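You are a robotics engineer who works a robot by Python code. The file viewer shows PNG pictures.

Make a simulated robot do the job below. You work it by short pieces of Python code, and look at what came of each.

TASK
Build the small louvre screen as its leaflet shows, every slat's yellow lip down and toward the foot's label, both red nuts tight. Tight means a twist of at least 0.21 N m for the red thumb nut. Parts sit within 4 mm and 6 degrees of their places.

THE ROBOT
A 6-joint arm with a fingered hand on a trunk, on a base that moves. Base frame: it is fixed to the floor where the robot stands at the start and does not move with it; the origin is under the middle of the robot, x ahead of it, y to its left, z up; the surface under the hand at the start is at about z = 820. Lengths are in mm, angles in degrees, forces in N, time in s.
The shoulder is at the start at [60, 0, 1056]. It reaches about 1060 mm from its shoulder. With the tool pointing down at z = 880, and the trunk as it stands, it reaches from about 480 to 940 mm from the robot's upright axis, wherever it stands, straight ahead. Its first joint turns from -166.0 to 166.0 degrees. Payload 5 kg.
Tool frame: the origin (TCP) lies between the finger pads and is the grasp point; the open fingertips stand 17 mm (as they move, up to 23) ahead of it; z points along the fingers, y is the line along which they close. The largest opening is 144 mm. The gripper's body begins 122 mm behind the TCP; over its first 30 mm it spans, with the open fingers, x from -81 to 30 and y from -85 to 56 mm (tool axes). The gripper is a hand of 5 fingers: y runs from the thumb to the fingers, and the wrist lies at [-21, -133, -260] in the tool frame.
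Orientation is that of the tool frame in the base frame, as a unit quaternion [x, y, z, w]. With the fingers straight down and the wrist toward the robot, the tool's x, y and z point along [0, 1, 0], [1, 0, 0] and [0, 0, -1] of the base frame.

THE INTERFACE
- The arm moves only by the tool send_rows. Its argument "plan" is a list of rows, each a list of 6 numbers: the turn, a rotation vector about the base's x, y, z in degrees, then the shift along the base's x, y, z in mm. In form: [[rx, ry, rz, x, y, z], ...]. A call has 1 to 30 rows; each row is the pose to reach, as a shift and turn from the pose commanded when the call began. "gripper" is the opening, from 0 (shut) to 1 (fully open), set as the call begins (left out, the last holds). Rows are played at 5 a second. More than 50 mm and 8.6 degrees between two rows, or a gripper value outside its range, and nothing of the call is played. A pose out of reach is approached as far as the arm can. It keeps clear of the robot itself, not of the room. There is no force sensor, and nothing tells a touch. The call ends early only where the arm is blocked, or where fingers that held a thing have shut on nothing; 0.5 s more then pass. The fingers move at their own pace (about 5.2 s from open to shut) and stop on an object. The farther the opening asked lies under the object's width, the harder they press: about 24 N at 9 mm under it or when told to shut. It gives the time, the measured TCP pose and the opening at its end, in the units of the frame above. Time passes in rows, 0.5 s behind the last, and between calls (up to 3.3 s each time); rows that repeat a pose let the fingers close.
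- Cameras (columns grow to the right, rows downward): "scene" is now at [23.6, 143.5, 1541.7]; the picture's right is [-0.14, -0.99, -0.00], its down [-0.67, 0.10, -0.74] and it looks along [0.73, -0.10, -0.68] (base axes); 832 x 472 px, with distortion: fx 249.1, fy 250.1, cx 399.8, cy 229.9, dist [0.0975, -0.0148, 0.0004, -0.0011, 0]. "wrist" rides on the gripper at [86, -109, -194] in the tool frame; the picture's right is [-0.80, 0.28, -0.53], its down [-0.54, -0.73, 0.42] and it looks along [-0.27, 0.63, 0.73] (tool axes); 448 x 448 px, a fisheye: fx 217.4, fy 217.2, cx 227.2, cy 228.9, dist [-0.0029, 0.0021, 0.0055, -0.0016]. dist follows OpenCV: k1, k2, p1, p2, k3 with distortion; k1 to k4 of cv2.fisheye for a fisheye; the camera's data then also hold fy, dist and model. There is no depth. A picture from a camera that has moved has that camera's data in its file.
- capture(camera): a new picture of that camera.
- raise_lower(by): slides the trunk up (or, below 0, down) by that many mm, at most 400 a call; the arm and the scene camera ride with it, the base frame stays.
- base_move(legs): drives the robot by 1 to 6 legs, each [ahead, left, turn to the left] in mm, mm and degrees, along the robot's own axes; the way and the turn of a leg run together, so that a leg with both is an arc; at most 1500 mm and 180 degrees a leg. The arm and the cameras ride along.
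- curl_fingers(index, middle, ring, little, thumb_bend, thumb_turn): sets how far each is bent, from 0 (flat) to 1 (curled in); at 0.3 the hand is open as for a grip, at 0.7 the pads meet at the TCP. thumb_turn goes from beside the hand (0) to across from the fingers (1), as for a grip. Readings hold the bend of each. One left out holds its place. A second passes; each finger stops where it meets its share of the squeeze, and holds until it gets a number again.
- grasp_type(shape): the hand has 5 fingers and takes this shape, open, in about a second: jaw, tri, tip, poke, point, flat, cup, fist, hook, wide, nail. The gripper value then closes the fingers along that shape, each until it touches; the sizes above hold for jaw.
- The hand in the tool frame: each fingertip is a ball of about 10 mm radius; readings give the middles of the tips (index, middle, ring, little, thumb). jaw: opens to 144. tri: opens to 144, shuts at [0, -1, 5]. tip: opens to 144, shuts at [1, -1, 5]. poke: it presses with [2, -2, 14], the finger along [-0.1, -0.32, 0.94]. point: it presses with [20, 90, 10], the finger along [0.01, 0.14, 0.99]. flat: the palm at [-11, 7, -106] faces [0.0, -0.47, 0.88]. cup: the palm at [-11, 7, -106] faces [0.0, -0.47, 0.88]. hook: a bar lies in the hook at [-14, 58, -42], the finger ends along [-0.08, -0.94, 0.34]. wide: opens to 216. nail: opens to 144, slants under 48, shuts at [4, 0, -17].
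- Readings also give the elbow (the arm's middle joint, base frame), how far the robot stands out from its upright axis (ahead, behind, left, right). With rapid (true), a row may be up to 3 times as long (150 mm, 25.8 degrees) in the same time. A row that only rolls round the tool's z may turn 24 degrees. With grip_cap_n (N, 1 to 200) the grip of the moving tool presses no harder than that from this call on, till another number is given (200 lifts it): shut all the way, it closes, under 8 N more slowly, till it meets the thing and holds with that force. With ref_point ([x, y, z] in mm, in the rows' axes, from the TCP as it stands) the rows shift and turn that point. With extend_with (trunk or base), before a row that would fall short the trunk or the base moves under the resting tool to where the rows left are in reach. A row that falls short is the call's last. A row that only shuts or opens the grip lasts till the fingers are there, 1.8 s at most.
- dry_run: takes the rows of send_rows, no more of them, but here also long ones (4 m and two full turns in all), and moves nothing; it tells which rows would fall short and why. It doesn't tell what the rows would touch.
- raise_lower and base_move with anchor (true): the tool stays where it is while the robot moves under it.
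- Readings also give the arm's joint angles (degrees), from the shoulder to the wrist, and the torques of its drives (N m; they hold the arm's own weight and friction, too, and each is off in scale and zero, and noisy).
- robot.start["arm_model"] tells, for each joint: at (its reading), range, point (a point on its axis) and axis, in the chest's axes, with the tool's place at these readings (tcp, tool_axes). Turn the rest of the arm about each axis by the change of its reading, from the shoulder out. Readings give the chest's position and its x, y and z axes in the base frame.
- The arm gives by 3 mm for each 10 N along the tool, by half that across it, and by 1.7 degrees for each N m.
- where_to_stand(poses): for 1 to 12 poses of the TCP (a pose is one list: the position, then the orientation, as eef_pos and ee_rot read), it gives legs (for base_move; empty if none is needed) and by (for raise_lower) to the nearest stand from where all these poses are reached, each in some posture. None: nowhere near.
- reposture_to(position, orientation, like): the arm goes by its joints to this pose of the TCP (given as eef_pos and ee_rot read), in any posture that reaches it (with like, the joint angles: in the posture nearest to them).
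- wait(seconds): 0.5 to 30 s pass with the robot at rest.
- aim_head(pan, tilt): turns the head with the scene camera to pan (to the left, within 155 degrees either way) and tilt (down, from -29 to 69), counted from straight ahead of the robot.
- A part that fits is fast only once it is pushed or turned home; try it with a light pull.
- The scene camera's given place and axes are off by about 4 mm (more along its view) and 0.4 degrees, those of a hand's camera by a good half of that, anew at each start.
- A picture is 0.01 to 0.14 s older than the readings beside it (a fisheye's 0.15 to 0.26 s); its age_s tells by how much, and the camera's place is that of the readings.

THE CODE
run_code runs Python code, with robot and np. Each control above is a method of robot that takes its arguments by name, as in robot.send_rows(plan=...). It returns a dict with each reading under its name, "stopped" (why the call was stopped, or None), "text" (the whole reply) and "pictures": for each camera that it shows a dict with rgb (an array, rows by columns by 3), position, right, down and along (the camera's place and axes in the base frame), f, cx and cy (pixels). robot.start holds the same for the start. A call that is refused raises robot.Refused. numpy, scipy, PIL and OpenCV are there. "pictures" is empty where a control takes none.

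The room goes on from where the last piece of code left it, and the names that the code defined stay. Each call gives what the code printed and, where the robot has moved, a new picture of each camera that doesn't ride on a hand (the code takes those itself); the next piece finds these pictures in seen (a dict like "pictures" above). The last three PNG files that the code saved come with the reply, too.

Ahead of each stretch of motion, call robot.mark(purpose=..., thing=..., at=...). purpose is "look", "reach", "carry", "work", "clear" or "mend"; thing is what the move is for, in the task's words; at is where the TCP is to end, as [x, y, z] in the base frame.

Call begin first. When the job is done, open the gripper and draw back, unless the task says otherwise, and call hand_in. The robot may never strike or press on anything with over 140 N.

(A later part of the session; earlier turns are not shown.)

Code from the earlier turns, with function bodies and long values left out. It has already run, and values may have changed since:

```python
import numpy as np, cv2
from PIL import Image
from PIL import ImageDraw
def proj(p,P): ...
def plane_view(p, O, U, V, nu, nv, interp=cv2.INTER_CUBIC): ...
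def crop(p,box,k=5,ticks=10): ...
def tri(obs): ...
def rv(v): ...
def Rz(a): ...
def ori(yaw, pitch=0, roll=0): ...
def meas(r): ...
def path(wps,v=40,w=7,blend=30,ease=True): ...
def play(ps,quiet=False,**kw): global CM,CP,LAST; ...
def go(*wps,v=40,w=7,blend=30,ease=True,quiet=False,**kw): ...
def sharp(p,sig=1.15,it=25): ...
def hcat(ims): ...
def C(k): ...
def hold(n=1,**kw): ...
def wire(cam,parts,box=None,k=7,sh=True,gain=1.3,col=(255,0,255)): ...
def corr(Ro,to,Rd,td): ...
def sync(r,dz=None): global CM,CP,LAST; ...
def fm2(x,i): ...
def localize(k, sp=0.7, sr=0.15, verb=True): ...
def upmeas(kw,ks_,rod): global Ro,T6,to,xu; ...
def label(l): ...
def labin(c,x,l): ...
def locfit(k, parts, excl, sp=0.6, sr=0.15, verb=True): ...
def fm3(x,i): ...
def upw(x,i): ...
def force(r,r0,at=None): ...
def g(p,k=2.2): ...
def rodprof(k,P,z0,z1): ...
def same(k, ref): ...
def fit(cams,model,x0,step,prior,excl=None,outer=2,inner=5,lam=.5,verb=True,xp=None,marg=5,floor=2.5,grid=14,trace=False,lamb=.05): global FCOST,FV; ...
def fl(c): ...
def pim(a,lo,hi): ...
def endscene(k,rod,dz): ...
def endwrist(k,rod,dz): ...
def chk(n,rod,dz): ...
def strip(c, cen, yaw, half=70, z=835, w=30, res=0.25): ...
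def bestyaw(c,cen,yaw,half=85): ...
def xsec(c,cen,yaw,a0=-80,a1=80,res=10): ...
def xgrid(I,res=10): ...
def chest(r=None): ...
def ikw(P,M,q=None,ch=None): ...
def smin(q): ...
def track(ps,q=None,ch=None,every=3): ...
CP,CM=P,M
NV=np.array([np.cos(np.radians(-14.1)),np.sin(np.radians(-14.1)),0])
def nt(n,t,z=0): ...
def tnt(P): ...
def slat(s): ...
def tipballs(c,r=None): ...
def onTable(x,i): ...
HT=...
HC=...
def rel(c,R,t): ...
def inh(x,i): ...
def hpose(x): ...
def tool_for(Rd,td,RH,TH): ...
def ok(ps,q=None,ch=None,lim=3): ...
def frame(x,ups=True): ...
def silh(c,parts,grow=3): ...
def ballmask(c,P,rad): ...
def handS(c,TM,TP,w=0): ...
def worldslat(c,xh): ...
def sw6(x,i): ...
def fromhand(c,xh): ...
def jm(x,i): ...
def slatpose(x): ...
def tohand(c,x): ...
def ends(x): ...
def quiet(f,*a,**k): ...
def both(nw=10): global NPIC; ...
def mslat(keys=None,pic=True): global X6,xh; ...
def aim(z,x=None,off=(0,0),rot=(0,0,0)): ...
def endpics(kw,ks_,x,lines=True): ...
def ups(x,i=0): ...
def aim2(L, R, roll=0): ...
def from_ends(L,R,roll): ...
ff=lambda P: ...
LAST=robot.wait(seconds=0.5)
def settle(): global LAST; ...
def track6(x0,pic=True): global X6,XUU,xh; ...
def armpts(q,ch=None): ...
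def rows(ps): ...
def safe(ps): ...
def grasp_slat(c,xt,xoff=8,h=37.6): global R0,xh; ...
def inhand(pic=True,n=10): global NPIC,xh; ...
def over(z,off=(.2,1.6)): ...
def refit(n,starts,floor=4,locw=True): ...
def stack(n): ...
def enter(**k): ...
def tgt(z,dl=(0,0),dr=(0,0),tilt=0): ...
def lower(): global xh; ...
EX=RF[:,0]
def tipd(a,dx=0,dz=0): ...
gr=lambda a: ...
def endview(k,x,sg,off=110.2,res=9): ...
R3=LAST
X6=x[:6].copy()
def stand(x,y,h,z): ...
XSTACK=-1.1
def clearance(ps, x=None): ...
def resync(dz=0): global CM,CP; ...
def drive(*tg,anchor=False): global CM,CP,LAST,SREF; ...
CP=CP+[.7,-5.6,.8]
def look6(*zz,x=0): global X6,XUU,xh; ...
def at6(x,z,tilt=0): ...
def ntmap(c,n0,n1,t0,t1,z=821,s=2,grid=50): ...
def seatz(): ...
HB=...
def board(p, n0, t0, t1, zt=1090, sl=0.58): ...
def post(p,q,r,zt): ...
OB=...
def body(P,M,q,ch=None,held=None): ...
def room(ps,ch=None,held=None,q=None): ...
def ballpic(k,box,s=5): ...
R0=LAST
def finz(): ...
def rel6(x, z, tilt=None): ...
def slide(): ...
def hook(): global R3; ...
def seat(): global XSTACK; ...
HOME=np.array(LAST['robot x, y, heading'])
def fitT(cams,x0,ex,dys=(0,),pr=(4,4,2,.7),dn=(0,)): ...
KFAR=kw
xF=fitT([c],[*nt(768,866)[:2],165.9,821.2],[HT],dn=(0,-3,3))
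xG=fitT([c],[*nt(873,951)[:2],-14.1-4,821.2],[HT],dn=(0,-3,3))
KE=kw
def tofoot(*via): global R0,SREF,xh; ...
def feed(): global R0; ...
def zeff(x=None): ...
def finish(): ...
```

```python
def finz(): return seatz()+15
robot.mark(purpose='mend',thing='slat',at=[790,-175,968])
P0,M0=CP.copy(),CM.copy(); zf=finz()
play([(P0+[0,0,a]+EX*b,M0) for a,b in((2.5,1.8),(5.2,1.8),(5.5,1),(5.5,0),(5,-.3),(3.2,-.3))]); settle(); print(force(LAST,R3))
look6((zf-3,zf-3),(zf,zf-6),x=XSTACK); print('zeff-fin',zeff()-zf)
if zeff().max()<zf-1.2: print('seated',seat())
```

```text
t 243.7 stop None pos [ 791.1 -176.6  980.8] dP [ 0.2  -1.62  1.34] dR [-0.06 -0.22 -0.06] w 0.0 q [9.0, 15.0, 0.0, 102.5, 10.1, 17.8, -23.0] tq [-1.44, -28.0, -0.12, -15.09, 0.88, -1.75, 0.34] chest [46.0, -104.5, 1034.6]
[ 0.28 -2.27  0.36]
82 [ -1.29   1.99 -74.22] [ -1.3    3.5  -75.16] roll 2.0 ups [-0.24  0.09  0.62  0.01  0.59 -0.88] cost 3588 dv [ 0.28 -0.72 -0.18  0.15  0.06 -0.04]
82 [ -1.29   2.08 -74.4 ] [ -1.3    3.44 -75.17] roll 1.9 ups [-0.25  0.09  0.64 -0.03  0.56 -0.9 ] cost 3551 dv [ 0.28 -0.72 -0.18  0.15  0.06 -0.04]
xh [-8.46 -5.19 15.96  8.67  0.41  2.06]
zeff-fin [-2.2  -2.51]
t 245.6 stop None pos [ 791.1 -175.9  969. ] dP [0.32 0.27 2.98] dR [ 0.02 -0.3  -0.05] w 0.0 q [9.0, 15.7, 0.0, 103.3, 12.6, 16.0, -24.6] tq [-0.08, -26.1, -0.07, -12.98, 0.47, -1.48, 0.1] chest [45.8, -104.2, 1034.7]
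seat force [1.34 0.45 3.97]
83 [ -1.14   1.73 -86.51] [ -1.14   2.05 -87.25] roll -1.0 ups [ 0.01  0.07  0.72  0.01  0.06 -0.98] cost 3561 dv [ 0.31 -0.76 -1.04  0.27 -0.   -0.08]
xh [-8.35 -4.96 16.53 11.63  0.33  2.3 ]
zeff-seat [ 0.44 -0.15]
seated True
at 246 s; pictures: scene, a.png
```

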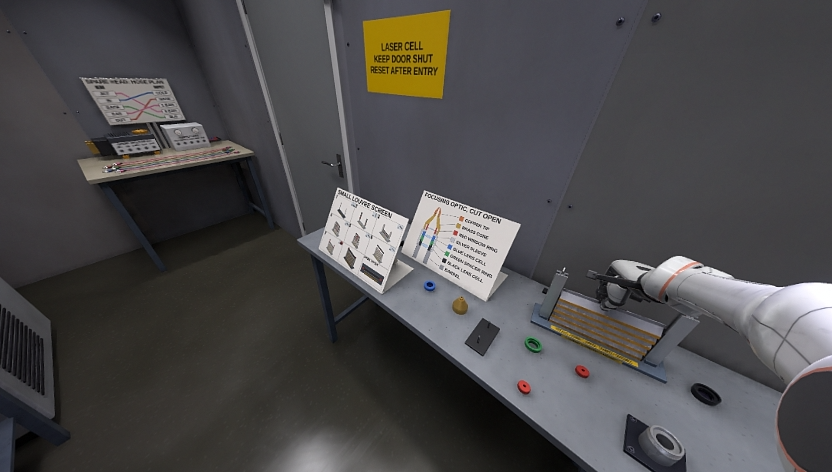

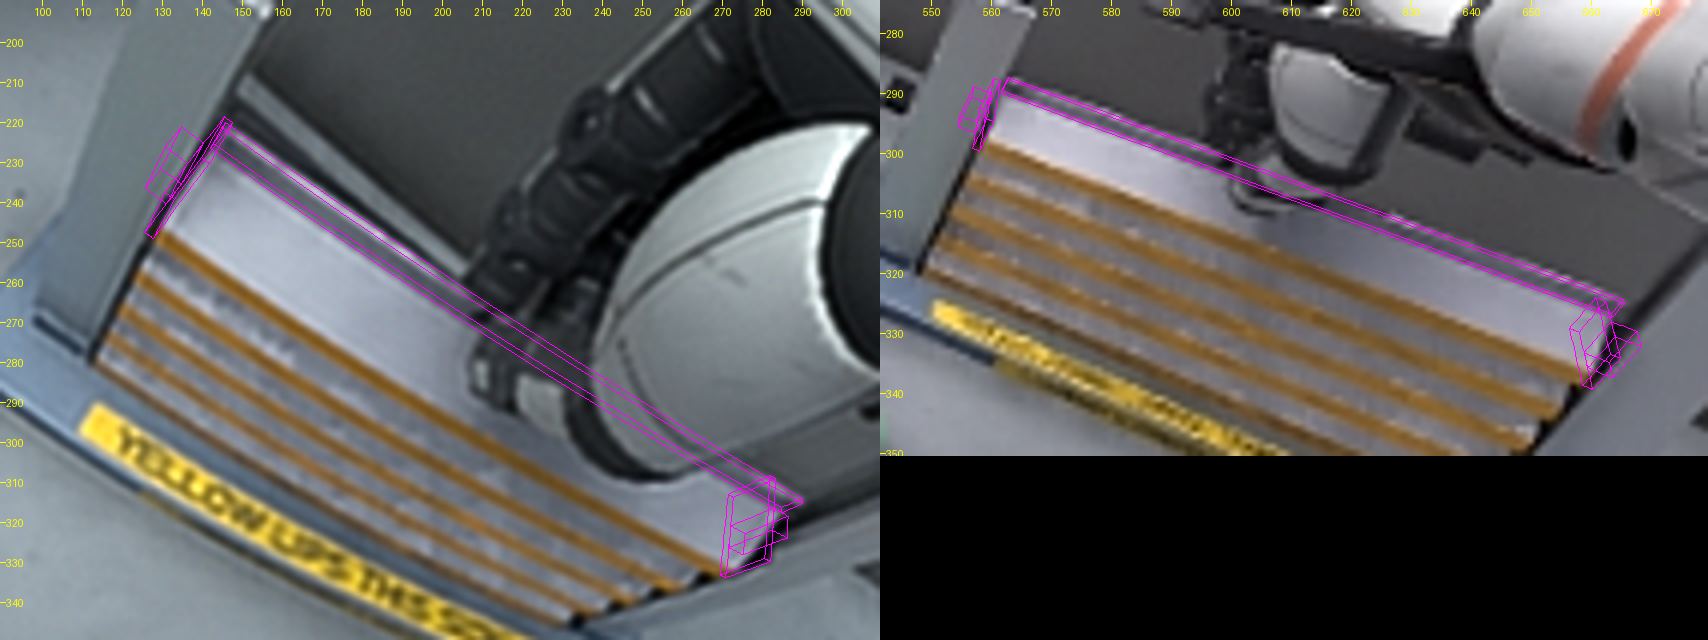

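```python
print(KFAR,KE)
c1,c2=C(KFAR),C(KE)
def lines(c,Ls,box,k,gain=1.3):
    im=crop(g(sharp(c) if c['model']=='fisheye' else c,gain),box,k,20); d=ImageDraw.Draw(im)
    for a,b in Ls:
        u=proj(c,a+np.linspace(0,1,30)[:,None]*(b-a)); d.line([tuple(t) for t in (u-box[:2]+.5)*k if abs(t[0])<1e4],fill=(255,0,255))
    return im
def brd(n0,t0,t1,zt=1090,sl=.58):
    P=[nt(n0,t0,820),nt(n0,t1,820),nt(n0+sl*(zt-820),t1,zt),nt(n0+sl*(zt-820),t0,zt)]; return [(P[i],P[(i+1)%4]) for i in range(4)]
Ls=brd(490,603,1025,1078)+brd(722,299,720,1078)+[(nt(955,300,820),nt(955,1172,820)),(nt(460,1172,820),nt(955,1172,820))]
hcat([lines(c1,Ls,(0,20,300,350),3,1.),lines(c2,Ls,(0,0,330,330),3,1.3)]).save('a.png')
hcat([lines(C('S53'),Ls,(320,190,520,370),4,1.),lines(C('S74'),Ls,(440,290,832,472),3,1.)]).save('b.png')
P,M=meas(LAST); print((armpts(np.array(LAST['joint angles']))-P)@M)
```

```text
W73 W74
[[  34.06 -696.23  -24.54]
 [  32.61 -664.07 -193.19]
 [  16.19 -472.01 -492.34]
 [   2.75 -346.82 -438.39]
 [ -20.93 -133.71 -259.94]
 [ -21.03  -91.57 -204.07]]
at 246 s; pictures: a.png, b.png
```

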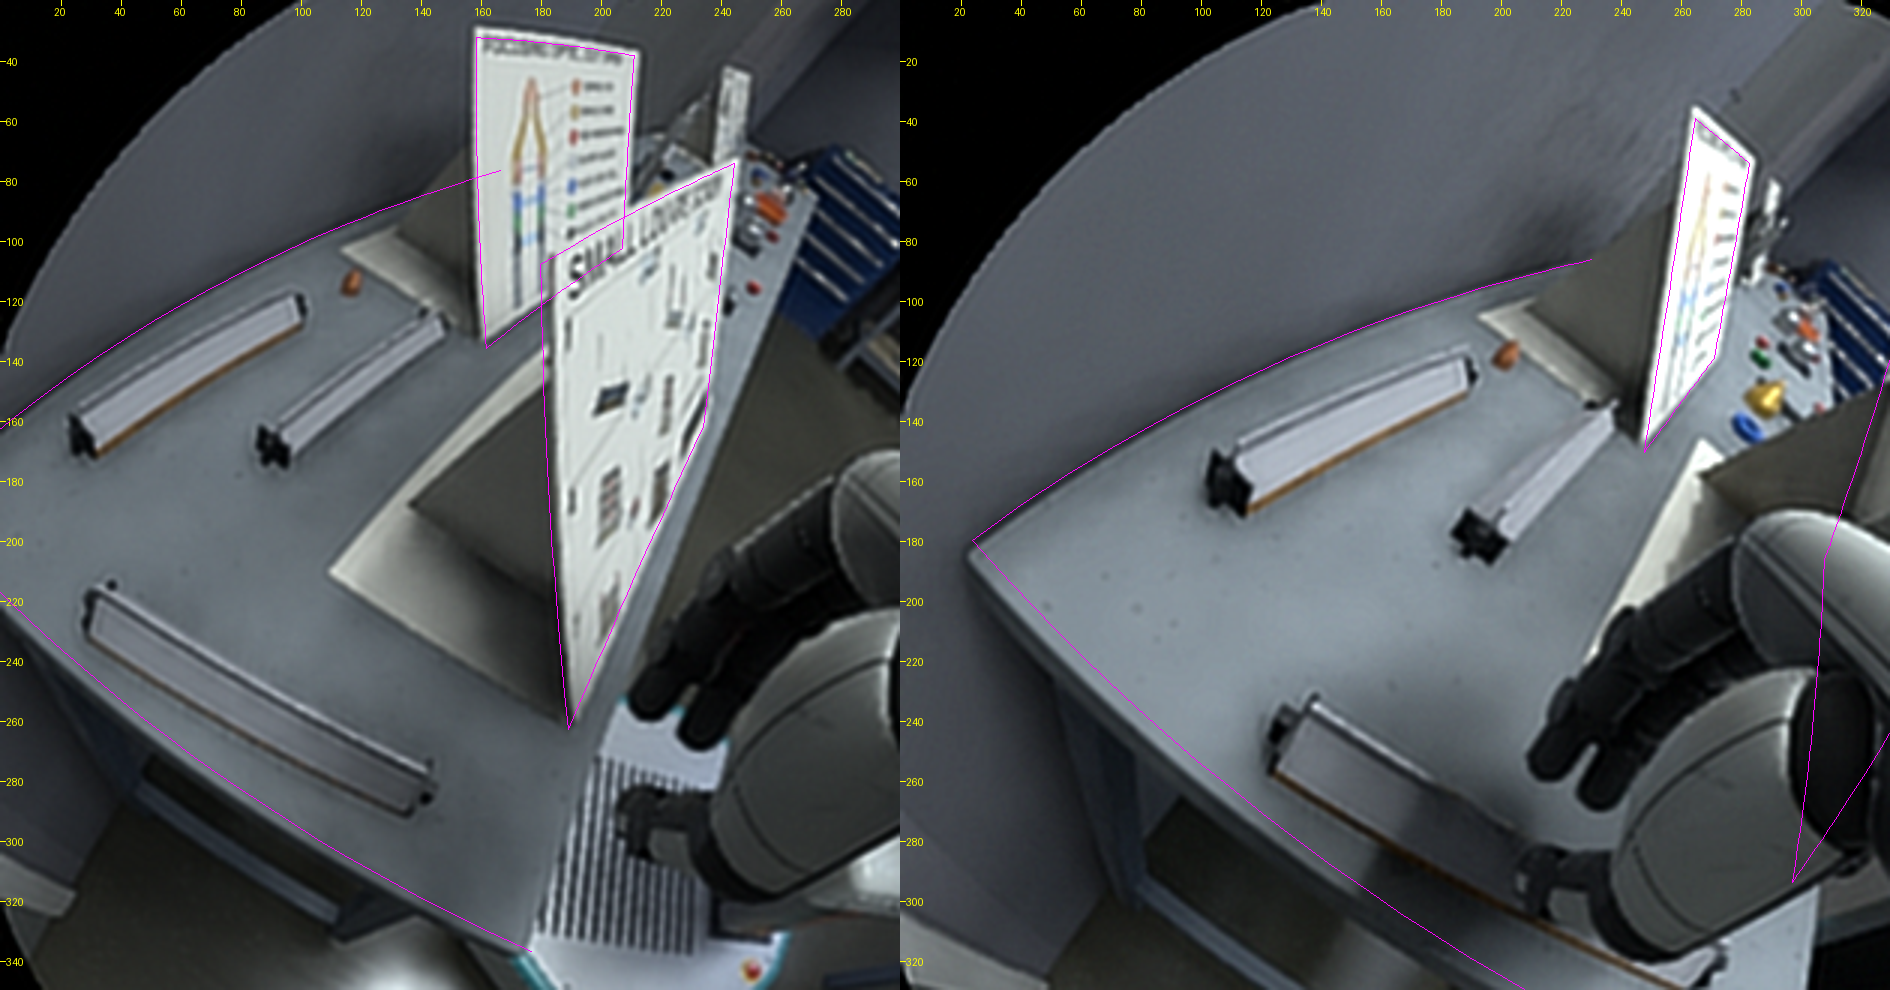

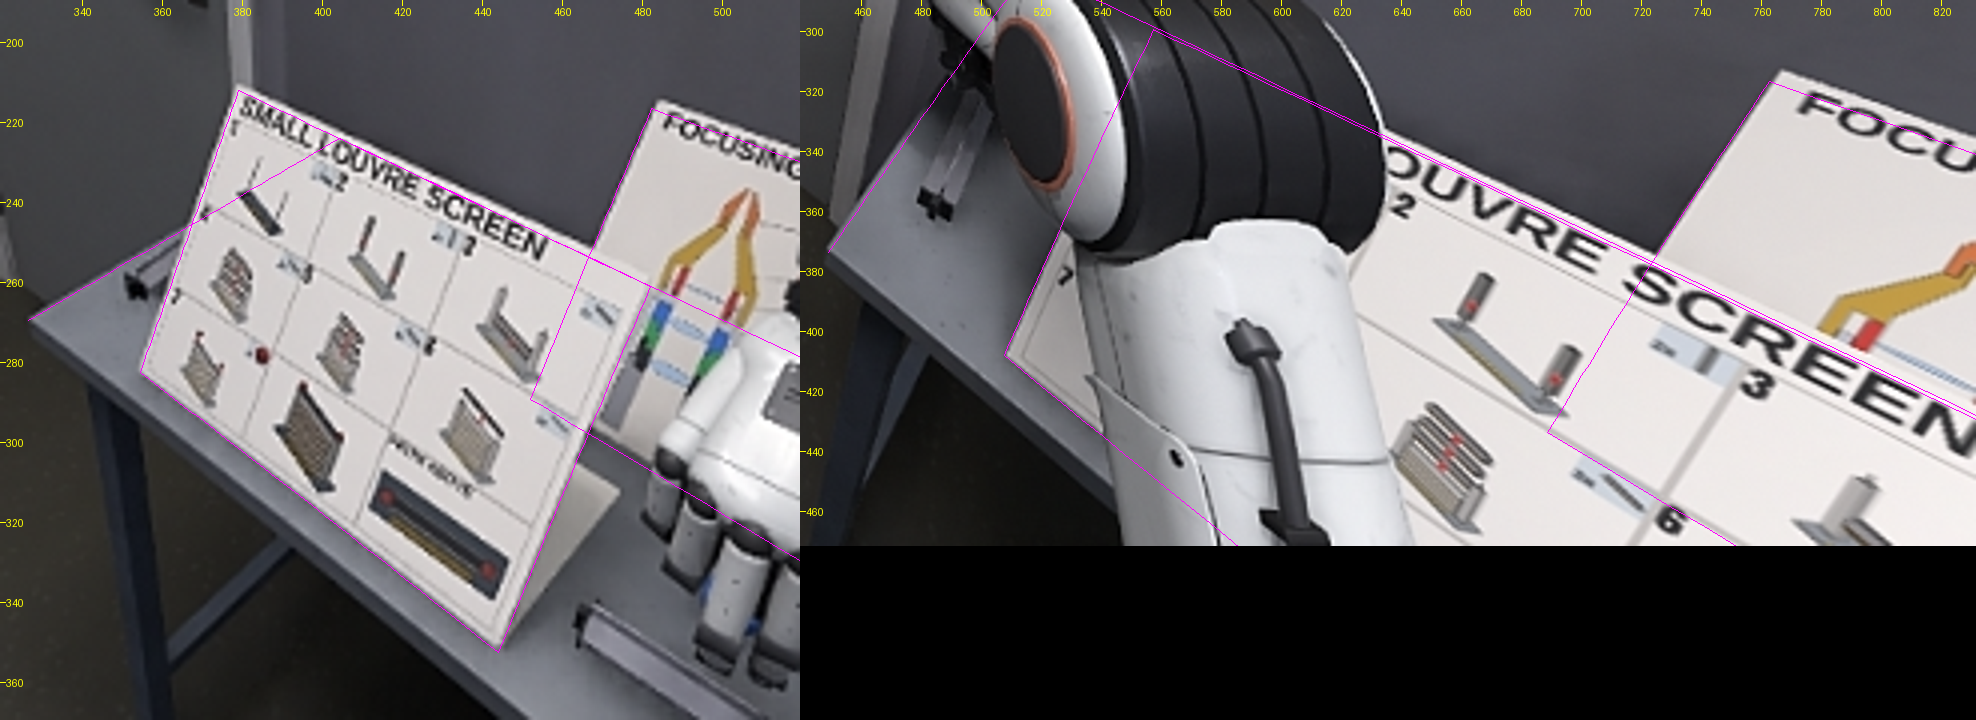

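```python
OB['lou']=lambda p:board(p,490,600,1027,1087,.57); OB['foc']=lambda p:board(p,722,297,722,1089); OB['wall']=lambda p:953-p[:,:2]@NV[:2]
def gp(x,dz=0,xoff=8): return np.r_[x[:2],821.4]+Rz(x[2]-90)@[-xoff,.6,37.6+dz]
for z in(1036,1110,1180):
    for t in(600,750,900,1050):
        b=nt(115,t); ch=stand(*b[:2],0,z); P,M=gp(xG),ori(xG[2],3); q,e=ikw(P,M,np.array([-20,35,0,90,-60,25,50.]),ch); print(z,t,q.round(),round(e,1),round(smin(q)),end=' '); room([(P,M)],ch=ch,q=q)
print()
for z in(1036,1110,1180):
    for t in(750,900,1050):
        b=nt(115,t); ch=stand(*b[:2],0,z); P,M=gp(xF),ori(xF[2]-360,-10); q,e=ikw(P,M,np.array([0,60,0,50,-30,120,150.]),ch); print(z,t,q.round(),round(e,1),round(smin(q)),end=' '); room([(P,M)],ch=ch,q=q)
        q,e=ikw(P+[0,0,285],M,q,ch); print('      up',q.round(),round(e,1))
```

```text
1036 600 [-17.  43.   0.  75. -51.  40.  53.] 0.0 50 {'lou': (13, 0, 33), 'wall': (19, 0, 5)}
1036 750 [ -4.  33.   0.  91. -46.  26.  47.] 0.0 36 {'lou': (16, 0, 33), 'wall': (19, 0, 5)}
1036 900 [ 11.  29.   0.  97. -23.  17.  20.] 0.0 25 {'lou': (17, 0, 33), 'wall': (19, 0, 5)}
1036 1050 [ 26.  31.   0.  95.  15.  18. -29.] 0.0 26 {'lou': (17, 0, 33), 'wall': (19, 0, 5)}
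1110 600 [-17.  49.   0.  76. -57.  34.  64.] 0.0 42 {'lou': (19, 0, 33), 'wall': (19, 0, 5)}
1110 750 [ -4.  40.   0.  92. -59.  20.  65.] 0.0 26 {'lou': (23, 0, 33), 'wall': (19, 0, 5)}
1110 900 [ 11.  36.   0.  98. -42.   8.  44.] 0.0 12 {'lou': (25, 0, 33), 'wall': (19, 0, 5)}
1110 1050 [ 26.  38.   0.  96.  35.  10. -46.] 0.0 14 {'lou': (24, 0, 33), 'wall': (19, 0, 5)}
1180 600 [-17.  55.   0.  75. -64.  30.  74.] 0.0 36 {'lou': (24, 0, 33), 'wall': (19, 0, 5)}
1180 750 [ -4.  47.   0.  91. -79.  17.  88.] 0.0 20 {'lou': (29, 0, 33), 'wall': (19, 0, 5)}
1180 900 [  11.   44.    0.   98. -106.    6.  108.] 0.0 7 {'lou': (31, 0, 33), 'wall': (19, 0, 5)}
1180 1050 [ 26.  45.   0.  95. -89.  -6.  86.] 0.0 7 {'lou': (30, 0, 33), 'wall': (19, 0, 5)}

1036 750 [  5.  49.   0.  61. -36. 120. 149.] 0.0 50 {'foc': (32, 0, 20), 'lou': (65, 0, 31), 'wall': (43, 0, 34)}
      up [ -12.  118.    0.    2. -122.  128. -172.] 590.5
1036 900 [ 17.  47.   0.  64. -41. 118. 138.] 0.0 51 {'foc': (32, 0, 20), 'lou': (68, 0, 31), 'wall': (43, 0, 34)}
      up [   4.  118.    0.    2. -115.  122. -172.] 603.0
1036 1050 [ 29.  52.   0.  55. -49. 123. 123.] 0.0 43 {'foc': (32, 0, 20), 'lou': (60, 0, 31), 'wall': (43, 0, 34)}
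      up [  19.  118.    0.    2. -114.  102. -172.] 604.1
1110 750 [  5.  53.   0.  64. -31. 109. 154.] 0.0 54 {'foc': (32, 0, 20), 'lou': (86, 0, 31), 'wall': (43, 0, 34)}
      up [   3.   42.    0.   41.  -73.  164. -172.] 254.5
1110 900 [ 17.  52.   0.  66. -36. 108. 143.] 0.0 55 {'foc': (32, 0, 20), 'lou': (87, 0, 16), 'wall': (43, 0, 34)}
      up [   4.  118.    0.    2. -117.  125. -172.] 540.2
1110 1050 [ 29.  57.   0.  58. -43. 112. 130.] 0.0 47 {'foc': (32, 0, 20), 'lou': (80, 0, 31), 'wall': (43, 0, 34)}
      up [  19.  118.    0.    2. -112.  105. -172.] 547.0
1180 750 [  5.  59.   0.  63. -27. 101. 157.] 0.0 54 {'foc': (32, 0, 20), 'lou': (87, 0, 16), 'wall': (43, 0, 34)}
      up [  5.  45.   0.  47. -58. 152. 127.] 0.0
1180 900 [ 17.  58.   0.  66. -32. 100. 147.] 0.0 56 {'foc': (32, 0, 20), 'lou': (87, 0, 16), 'wall': (43, 0, 34)}
      up [ 17.  43.   0.  51. -62. 149. 116.] 0.0
1180 1050 [ 29.  62.   0.  57. -40. 104. 134.] 0.0 48 {'foc': (32, 0, 20), 'lou': (87, 0, 16), 'wall': (43, 0, 34)}
      up [ 29.  50.   0.  38. -79. 161.  92.] 0.0
at 246 s; pictures: none, as the robot has not moved
```

```python
NS=5
def sweep(P,M,q,dB,z,held=None):
    b=np.array(LAST['robot x, y, heading']); out={}
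    for f in np.linspace(0,1,30):
        B=body(P+dB*f,M,q,stand(*(b[:2]+dB[:2]*f),b[2],z),held)
        for k,fn in OB.items(): out[k]=min(out.get(k,1e9),round((fn(B[:,:3])-B[:,3]).min()))
    print('drive',{k:v for k,v in out.items() if v<150}); return min(out.values())
bG=nt(115,750); dB=bG-np.r_[LAST['robot x, y, heading'][:2],0]; MG=ori(xG[2],2)
robot.mark(purpose='clear',thing='slat',at=[790,-176,1044])
hold(1,gripper=0.16)
r=robot.raise_lower(by=75); sync(r,75)
robot.mark(purpose='reach',thing='slat',at=list(gp(xG)))
ps=path([(CP+[0,0,40],None),(nt(835,960,1140)-dB,MG)],v=40,w=7); qs=track(ps,every=0); room(ps)
assert sweep(*ps[-1],qs[-1],dB,1110)>25
play(safe(ps)); drive((bG[0],bG[1],0)); settle(); resync()
kw,ks_=both(12); c=C(kw); xt=fitT([c],xG,[HT],pr=(3,3,1,.7),dn=(0,-3,3)); print(c['TP'],tnt(c['TP']))
hcat([wire(c,onTable(xt,0)+onTable(xF,0),box=(40,160,340,448),k=3),lines(C(ks_),Ls,(440,180,832,472),2,1.2)]).save('a.png')
lines(c,Ls,(0,0,448,448),2).save('b.png')
```

```text
t 247.6 stop None pos [ 791.7 -176.6  966.4] dP [ 0.92 -0.43  0.38] dR [ 0.1  -0.22 -0.04] w 25.2 q [9.0, 15.9, 0.0, 103.4, 12.7, 15.9, -24.6] tq [0.31, -28.92, 0.24, -15.13, 0.51, -1.89, 0.24] chest [46.0, -104.3, 1034.6]
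t 249.1 stop None pos [ 790.8 -175.3 1041.1] dP [0.02 0.87 0.08] dR [ 0.02 -0.14 -0.05] w 25.2 q [9.0, 15.8, 0.0, 103.5, 12.8, 15.8, -24.7] tq [0.24, -29.07, -0.11, -15.31, 0.41, -1.89, 0.2] chest [46.2, -103.5, 1110.5]
{'wall': (97, 0, 6), 'upL': (73, 3, 0), 'upR': (95, 0, 12)}
drive {'foc': 48, 'lou': 144, 'wall': 63, 'upL': 83}
plan n 6 err 0.0 smin 26 dq 17 margin 45 end [ -5.  17.   0.  85. -34.  51.  20.]
t 251.3 stop None pos [ 794.2  -76.4 1139.9] dP [-0.77 -0.47 -0.1 ] dR [ 0.13 -0.15 -0.26] w 25.3 q [-5.3, 16.5, 0.0, 84.8, -34.3, 51.0, 20.7] tq [0.27, -29.23, 0.14, -15.56, -0.52, -1.78, 0.16] chest [46.2, -103.1, 1110.5]
base [297.4, 710.3, -0.4]
t 255.7 stop None pos [1046.5  733.9 1140.8] dP [0. 0. 0.] dR [0. 0. 0.] w 25.3 q [-5.4, 16.5, 0.0, 84.8, -34.6, 51.3, 20.7] tq [0.31, -29.57, -0.09, -15.5, -0.79, -1.75, 0.31] chest [298.9, 713.1, 1111.4]
[1087.31  710.26  -18.06  820.13] [881.52 953.74] 0.183
[1048.49  735.01 1139.28] [837.85 968.29]
at 256 s; pictures: scene, a.png, b.png
```

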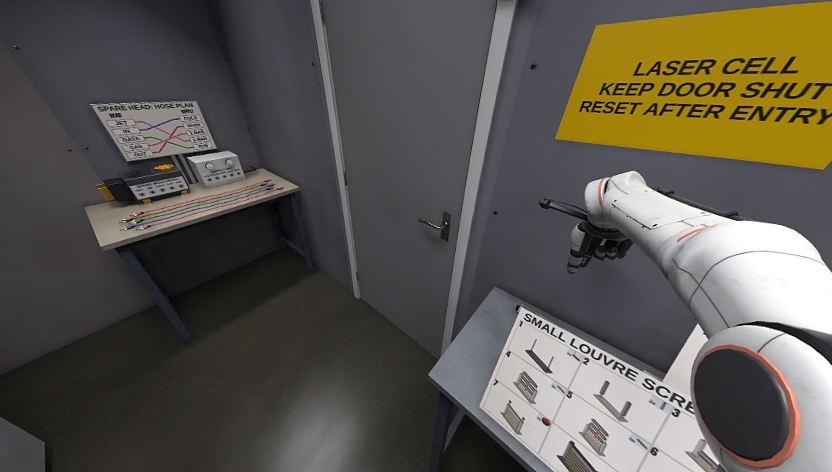

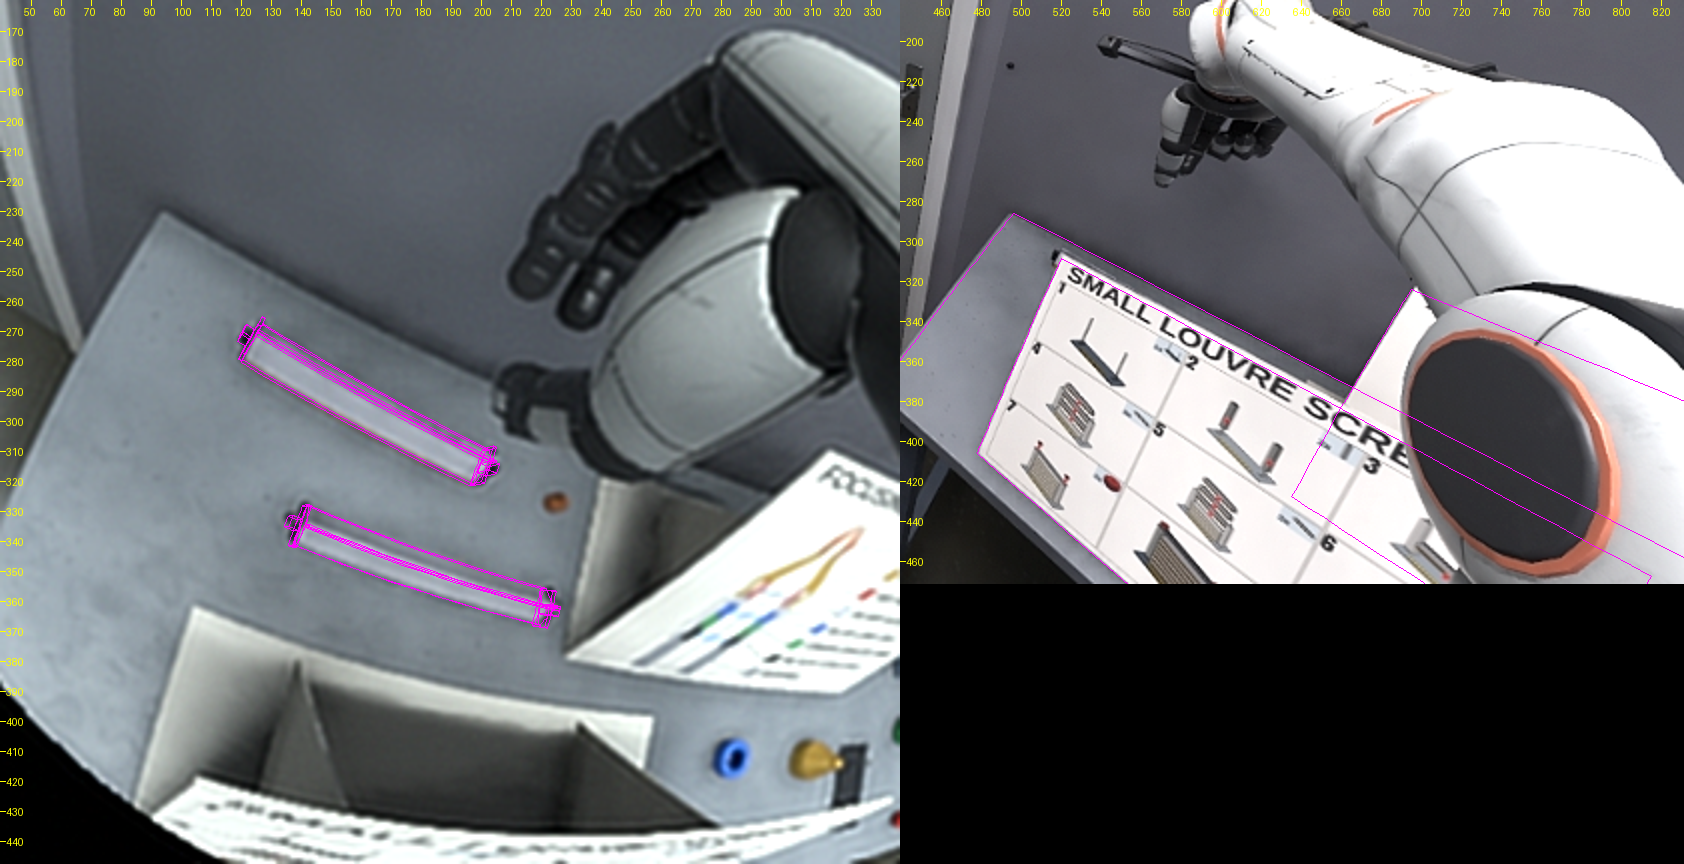

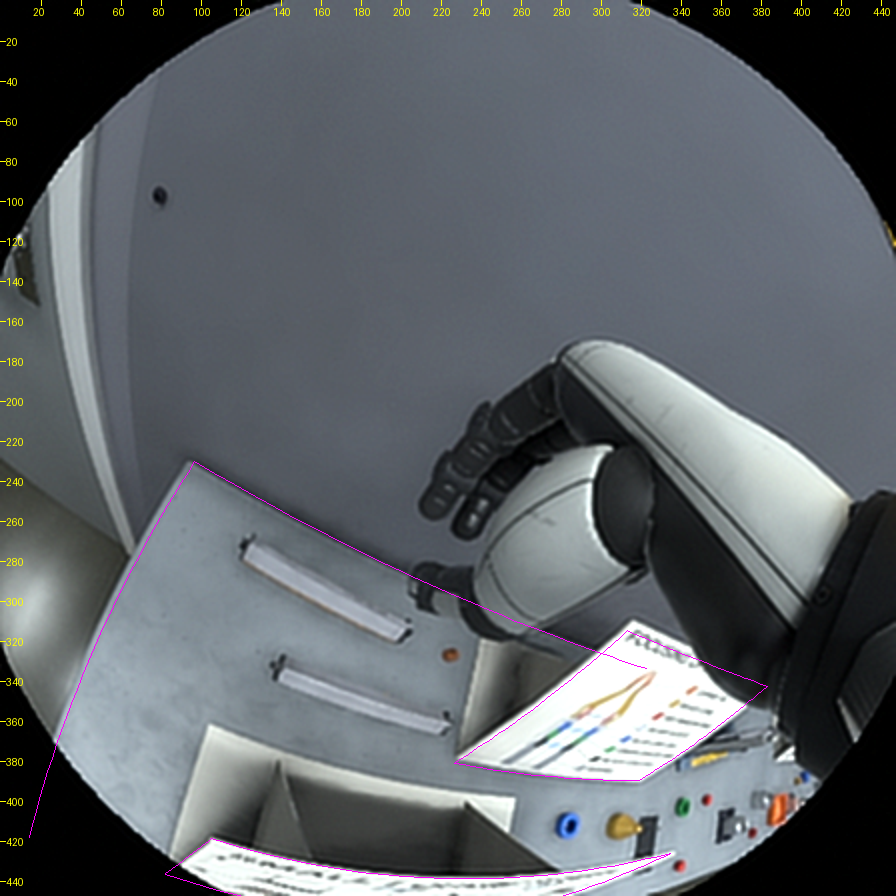

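```python
cs=C('S73'); cw=C('W73'); P,M=cw['TP'],cw['TM']
def toolview(cs,P,M,x,y0=-200,y1=120,z0=-330,z1=40,s=3):
    im=Image.fromarray(plane_view(g(cs,1.6),P+M@[x,y0,z0],M[:,1]/s,M[:,2]/s,(y1-y0)*s,(z1-z0)*s)); d=ImageDraw.Draw(im)
    for y in range(y0,y1,20):
        d.text(((y-y0)*s,0),str(y),fill=(255,255,0))
        for z in range(-320,z1,20): d.ellipse([(y-y0)*s-1,(z-z0)*s-1,(y-y0)*s+1,(z-z0)*s+1],fill=(255,0,0)); d.text((0,(z-z0)*s),str(z),fill=(255,255,0))
    return im
print((cs['position']-P)@M)
hcat([toolview(cs,P,M,-40),ballpic('S73',(430,250,540,380),7)]).save('a.png')
```

```text
[-415.39  141.94 -529.89]
at 256 s; pictures: a.png
```

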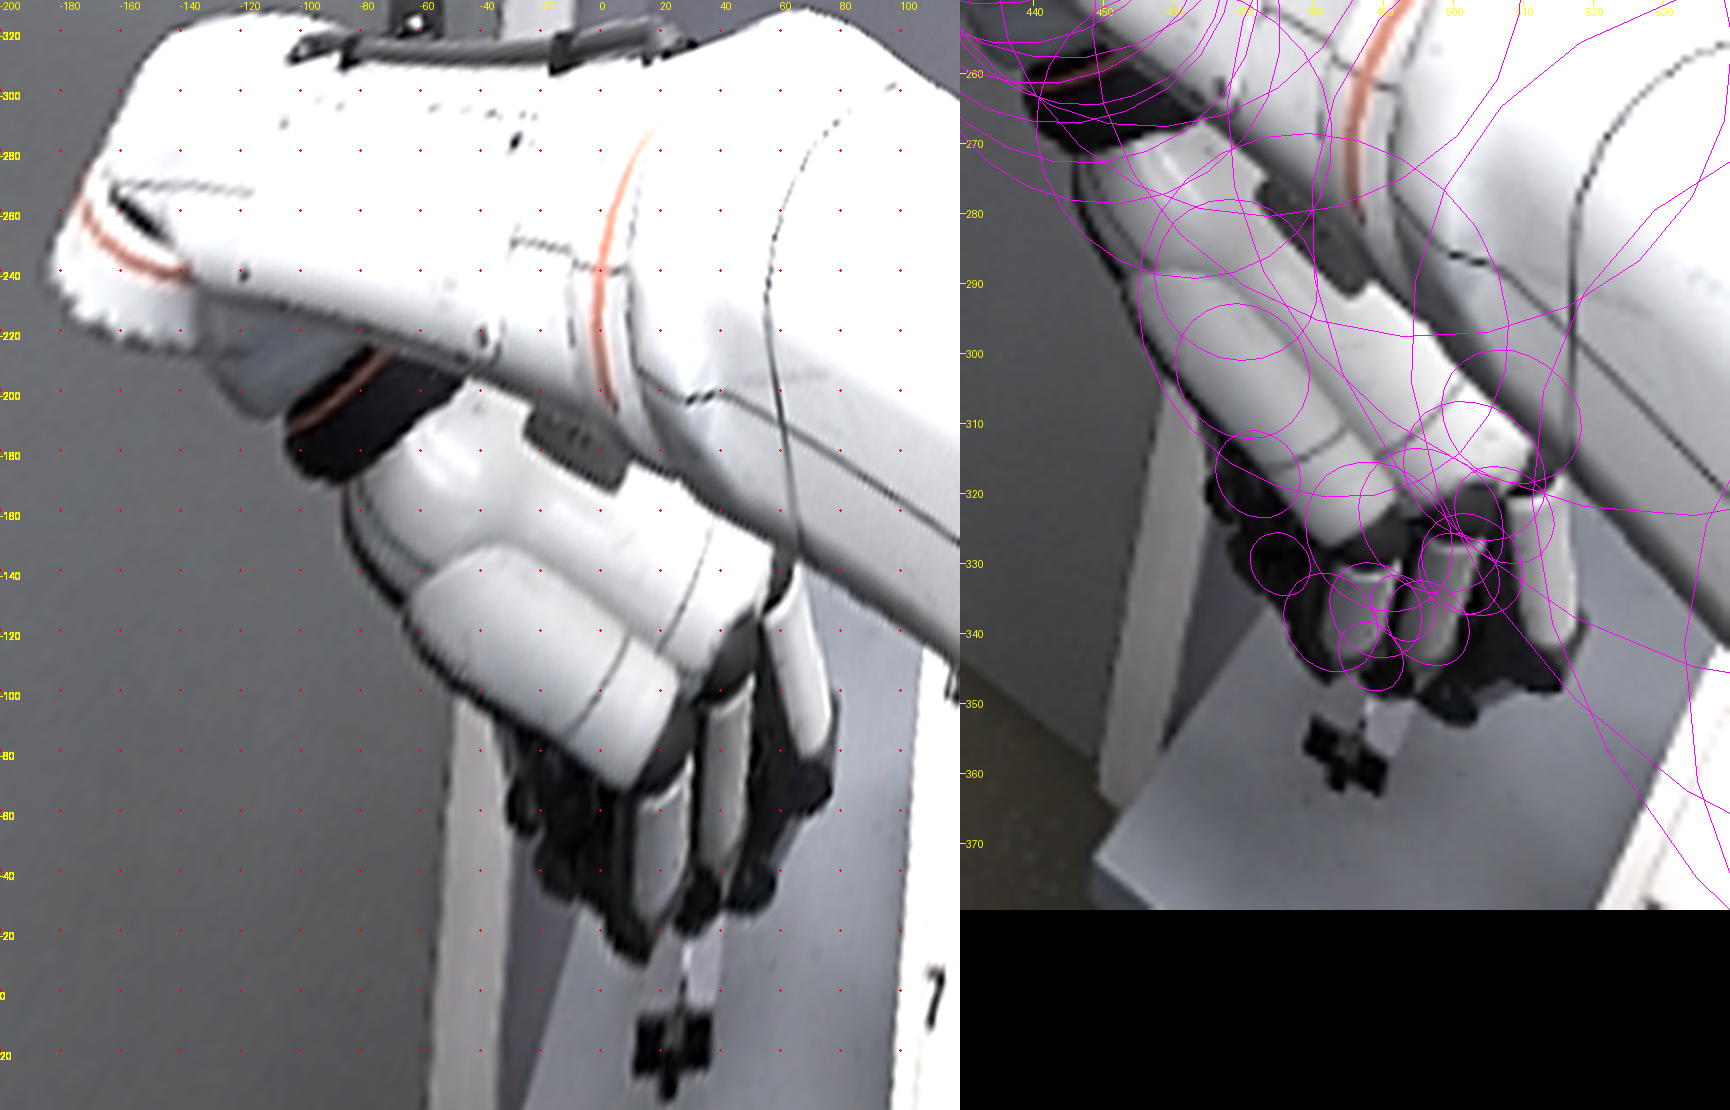

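```python
print(kw,ks_)
def blob(c,uv,r=5):
    a=c['rgb'].astype(float).mean(2); x,y=int(uv[0]),int(uv[1]); w=a[y-r:y+r+1,x-r:x+r+1]; d=np.clip(np.abs(np.median(w)-w)-8,0,25); yy,xx=np.mgrid[y-r:y+r+1,x-r:x+r+1]; return np.array([(d*xx).sum(),(d*yy).sum()])/d.sum()
obs=[(C(k),blob(C(k),uv,r)) for k,uv,r in((kw,(79,98),8),(ks_,(495,212),5),('S73',(517,198),5),('S53',(393,161),4))]
P,res=tri(obs); print(P,tnt(P),res)
obs=[(C(k),np.array(uv)) for k,uv in((ks_,(555.5,139.5)),('S53',(413,97)),('S83',(367,91)))]
P,res=tri(obs); print(P,tnt(P),res)
HB[3]=(12,38,-22,12); HB[4]=(-12,38,-22,12); HB[5]=(14,60,-48,13); HB[6]=(-13,62,-50,13); HB[11]=(-38,36,-48,13)
cs,cw=C('S65'),C('W65'); print((cs['position']-cw['TP'])@cw['TM'])
hcat([ballpic('S73',(430,250,540,380),6),ballpic('S65',(450,220,560,350),6),ballpic(ks_,(530,160,660,290),5)]).save('a.png')
for p in(3,5,7): room([(gp(xt),ori(xt[2],p))],q=[-4,40,0,92,-59,20,65])
```

```text
W84 S84
[1227.73  978.64 1152.18] [ 952.33 1248.25] [array([-1.31, -0.27]), array([-0.12,  0.05]), array([0.21, 0.11]), array([ 0.36, -0.05])]
[1202.38  868.36 1429.39] [ 954.61 1135.12] [array([ 0.21, -0.38]), array([ 0.03, -0.38]), array([-0.04,  0.58])]
[-590.29  120.4  -657.1 ]
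{'lou': (25, 0, 33), 'wall': (-1, 0, 6)}
{'lou': (17, 0, 33), 'wall': (1, 0, 5)}
{'lou': (8, 0, 33), 'wall': (3, 0, 5)}
at 256 s; pictures: a.png
```

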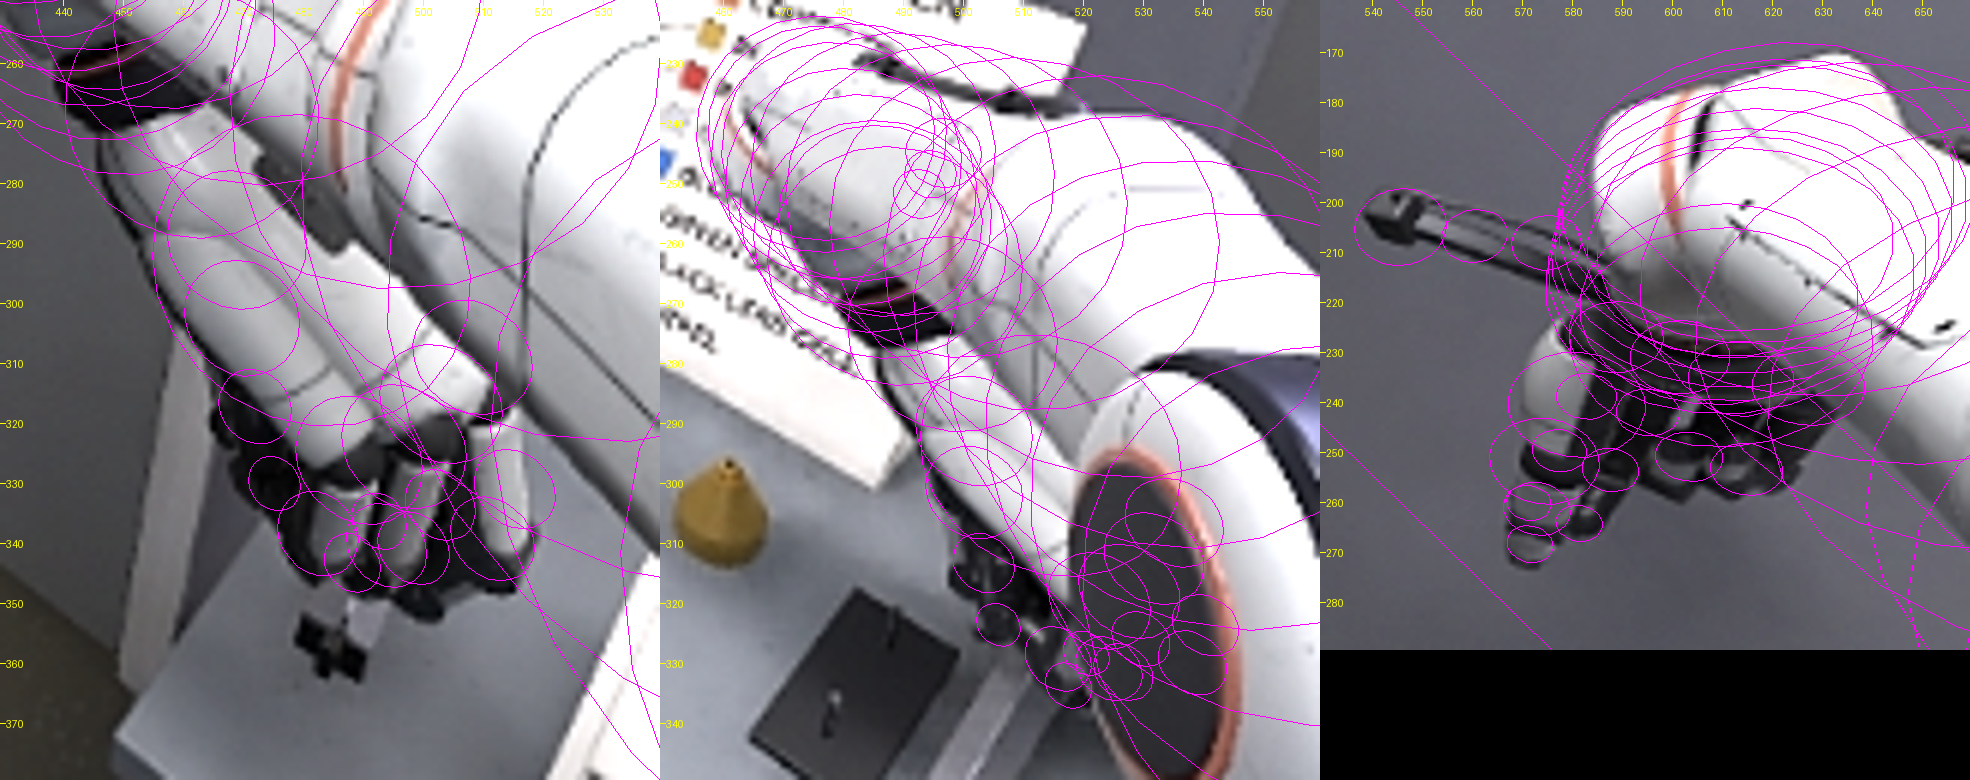

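```python
xG=xt.copy(); MG=ori(xG[2],7); Pd=gp(xG,24)-NV*4
ps=path([(Pd+nt(-20,3,70),ori(xG[2],5)),(Pd,MG)],v=30,w=5,blend=15); room(ps)
play(safe(ps),gripper=0.11); settle(); R0=LAST
kw,ks_=both(15); c=C(kw); xt=fitT([c],xG,[HT|HC],pr=(2,2,1,1),dn=(0,-2,2)); print(c['TP'],tnt(c['TP']),LAST['fingertips'])
hcat([wire(c,onTable(xt,0),box=(90,150,320,350),k=4),lines(C(ks_),Ls,(480,250,700,450),4,1.2)]).save('a.png')
```

```text
{'lou': (24, 9, 34), 'wall': (7, 9, 5)}
plan n 10 err 0.0 smin 23 dq 11 margin 50 end [ -4.  36.   0.  97. -75.  18.  81.]
t 258.7 stop None pos [1087.2  718.2  882.7] dP [ 0.72 -0.45 -0.3 ] dR [0.16 0.25 0.06] w 16.1 q [-4.3, 35.9, 0.0, 96.6, -74.0, 18.5, 80.1] tq [-0.34, -34.43, 0.14, -12.91, -0.37, -0.05, 0.21] chest [298.7, 711.2, 1111.0]
[1086.22  708.33  -18.05  822.64] [880.93 951.61] 0.219
[1086.96  718.62  882.94] [879.14 961.77] [[13.7, 18.0, 6.3], [-12.0, 18.1, 5.8], [-35.8, -10.6, -79.7], [-51.7, -11.6, -87.8], [0.2, -19.3, 4.2]]
at 259 s; pictures: scene, a.png
```

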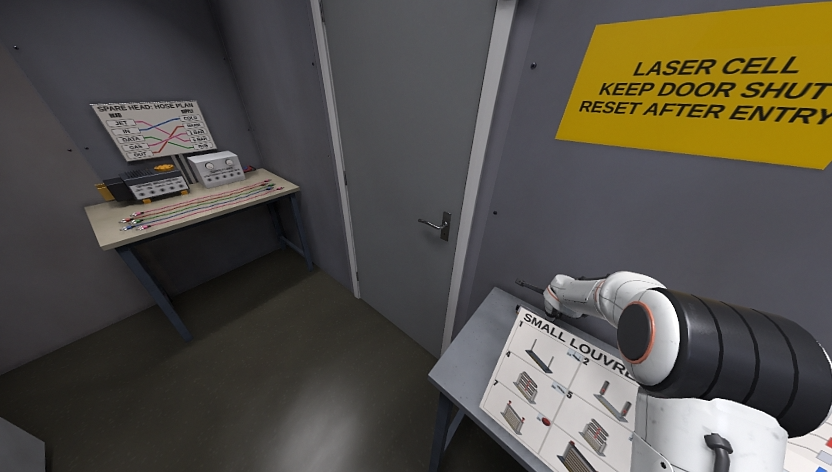

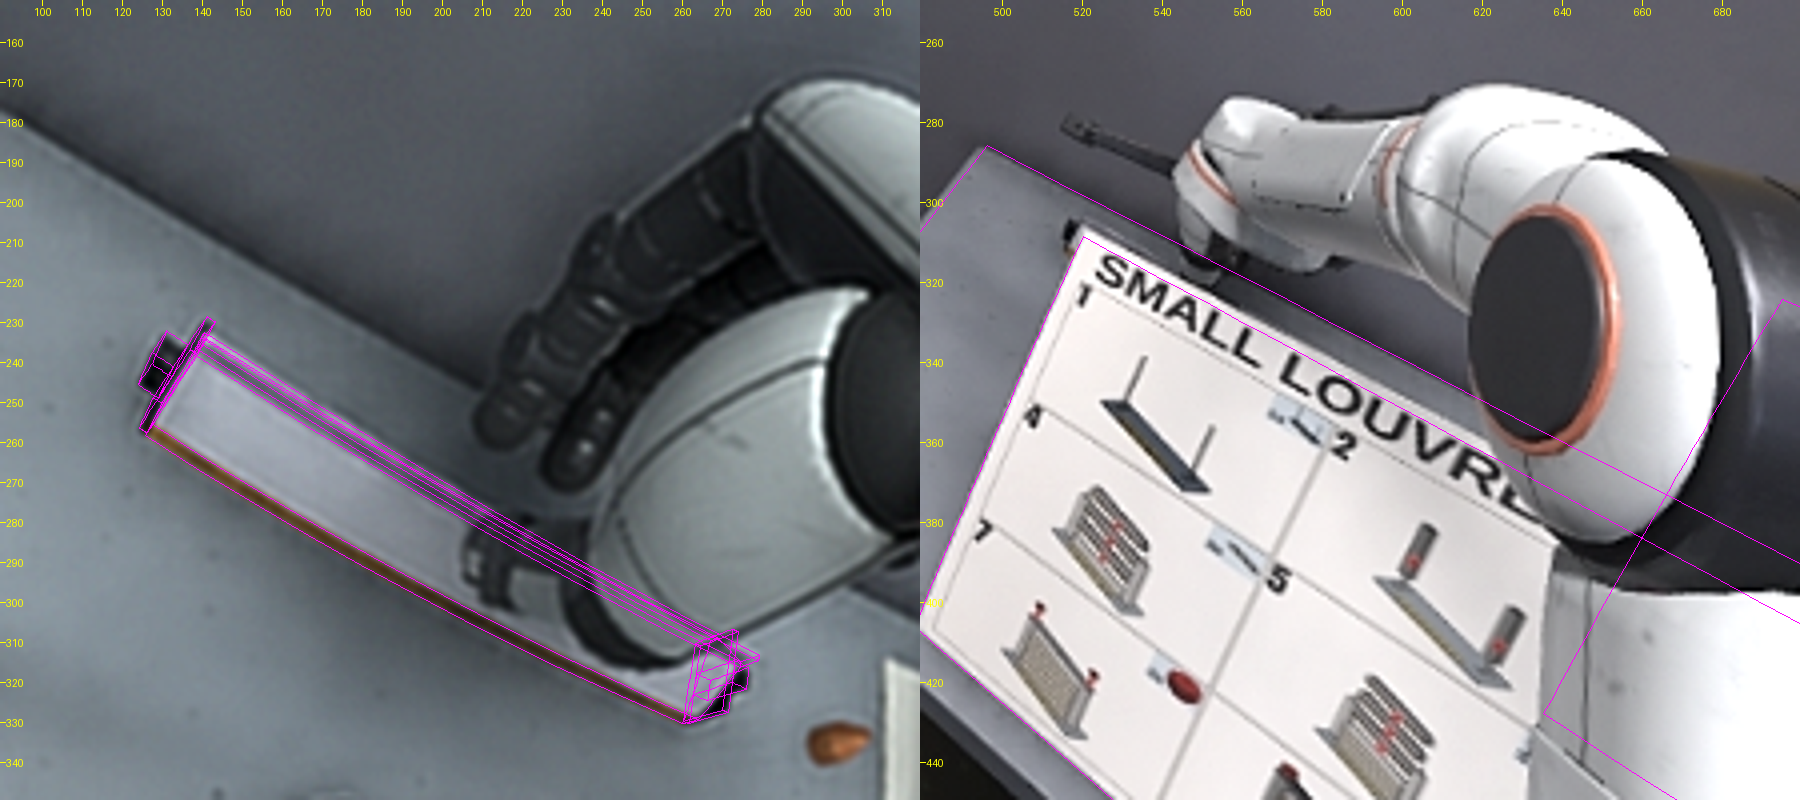

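```python
Pd=gp(xt,.3)-NV*2.5; P1,M1=corr(c['TM'],c['TP'],ori(xt[2],7),Pd)
r=go((P1+[0,0,12],M1),(P1,M1),v=8,blend=3); print(force(r,R0)); R0=r
r=hold(1,gripper=0.0); print(r['fingertips'],force(r,R0)); xh=np.array([-8,-2,17,8,0,1.])
robot.mark(purpose='carry',thing='slat',at=[790,-176,992])
dB=np.r_[HOME[:2]-LAST['robot x, y, heading'][:2],0]
ps=path([(CP+nt(-5,0,40),None),(nt(835,940,1165),ori(-14,7))],v=36,w=7,blend=20); qs=track(ps,every=0); room(ps,held=xh)
assert sweep(*ps[-1],qs[-1],dB,1110,xh)>25
play(safe(ps)); settle(); inhand()
```

```text
t 261.2 stop None pos [1087.8  715.8  858.9] dP [ 1.44 -0.59 -0.46] dR [ 0.07  0.31 -0.08] w 16.1 q [-4.1, 38.2, 0.0, 96.6, -81.7, 17.7, 88.4] tq [-0.4, -34.07, -0.21, -12.93, -0.38, 0.27, 0.14] chest [298.7, 711.2, 1111.0]
[ 3.56  0.12 -2.1 ]
t 262.3 stop None pos [1087.6  715.8  858.6] dP [ 1.24 -0.59 -0.76] dR [ 0.07  0.31 -0.08] w 0.0 q [-4.1, 38.2, 0.0, 96.6, -81.7, 17.7, 88.5] tq [0.44, -34.61, 0.1, -13.32, -0.5, 0.19, 0.27] chest [298.7, 711.2, 1110.9]
[[11.9, 6.6, 6.3], [-12.6, 7.4, 6.1], [-35.7, -9.9, -81.1], [-51.3, -10.8, -88.9], [-0.4, -10.5, 4.4]] [-3.05  0.49  1.32]
{'foc': (93, 6, 52), 'lou': (19, 0, 34), 'wall': (9, 0, 5)}
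drive {'foc': 51, 'wall': 50, 'upL': 78, 'upR': 117}
plan n 10 err 0.0 smin 22 dq 11 margin 48 end [ -2.  11.   0.  90. -29.  43.  15.]
t 264.8 stop None pos [1039.6  708.  1163.8] dP [ 0.76 -0.26 -1.2 ] dR [-0.11  0.15  0.07] w 0.0 q [-2.3, 11.4, 0.0, 89.8, -29.7, 43.5, 15.0] tq [0.62, -27.99, 0.11, -16.3, -0.34, -2.13, 0.18] chest [298.3, 711.1, 1110.9]
xh [-9.08 -3.58 16.84  8.58 -0.06  0.92] 0.181
at 265 s; pictures: scene, a.png
```

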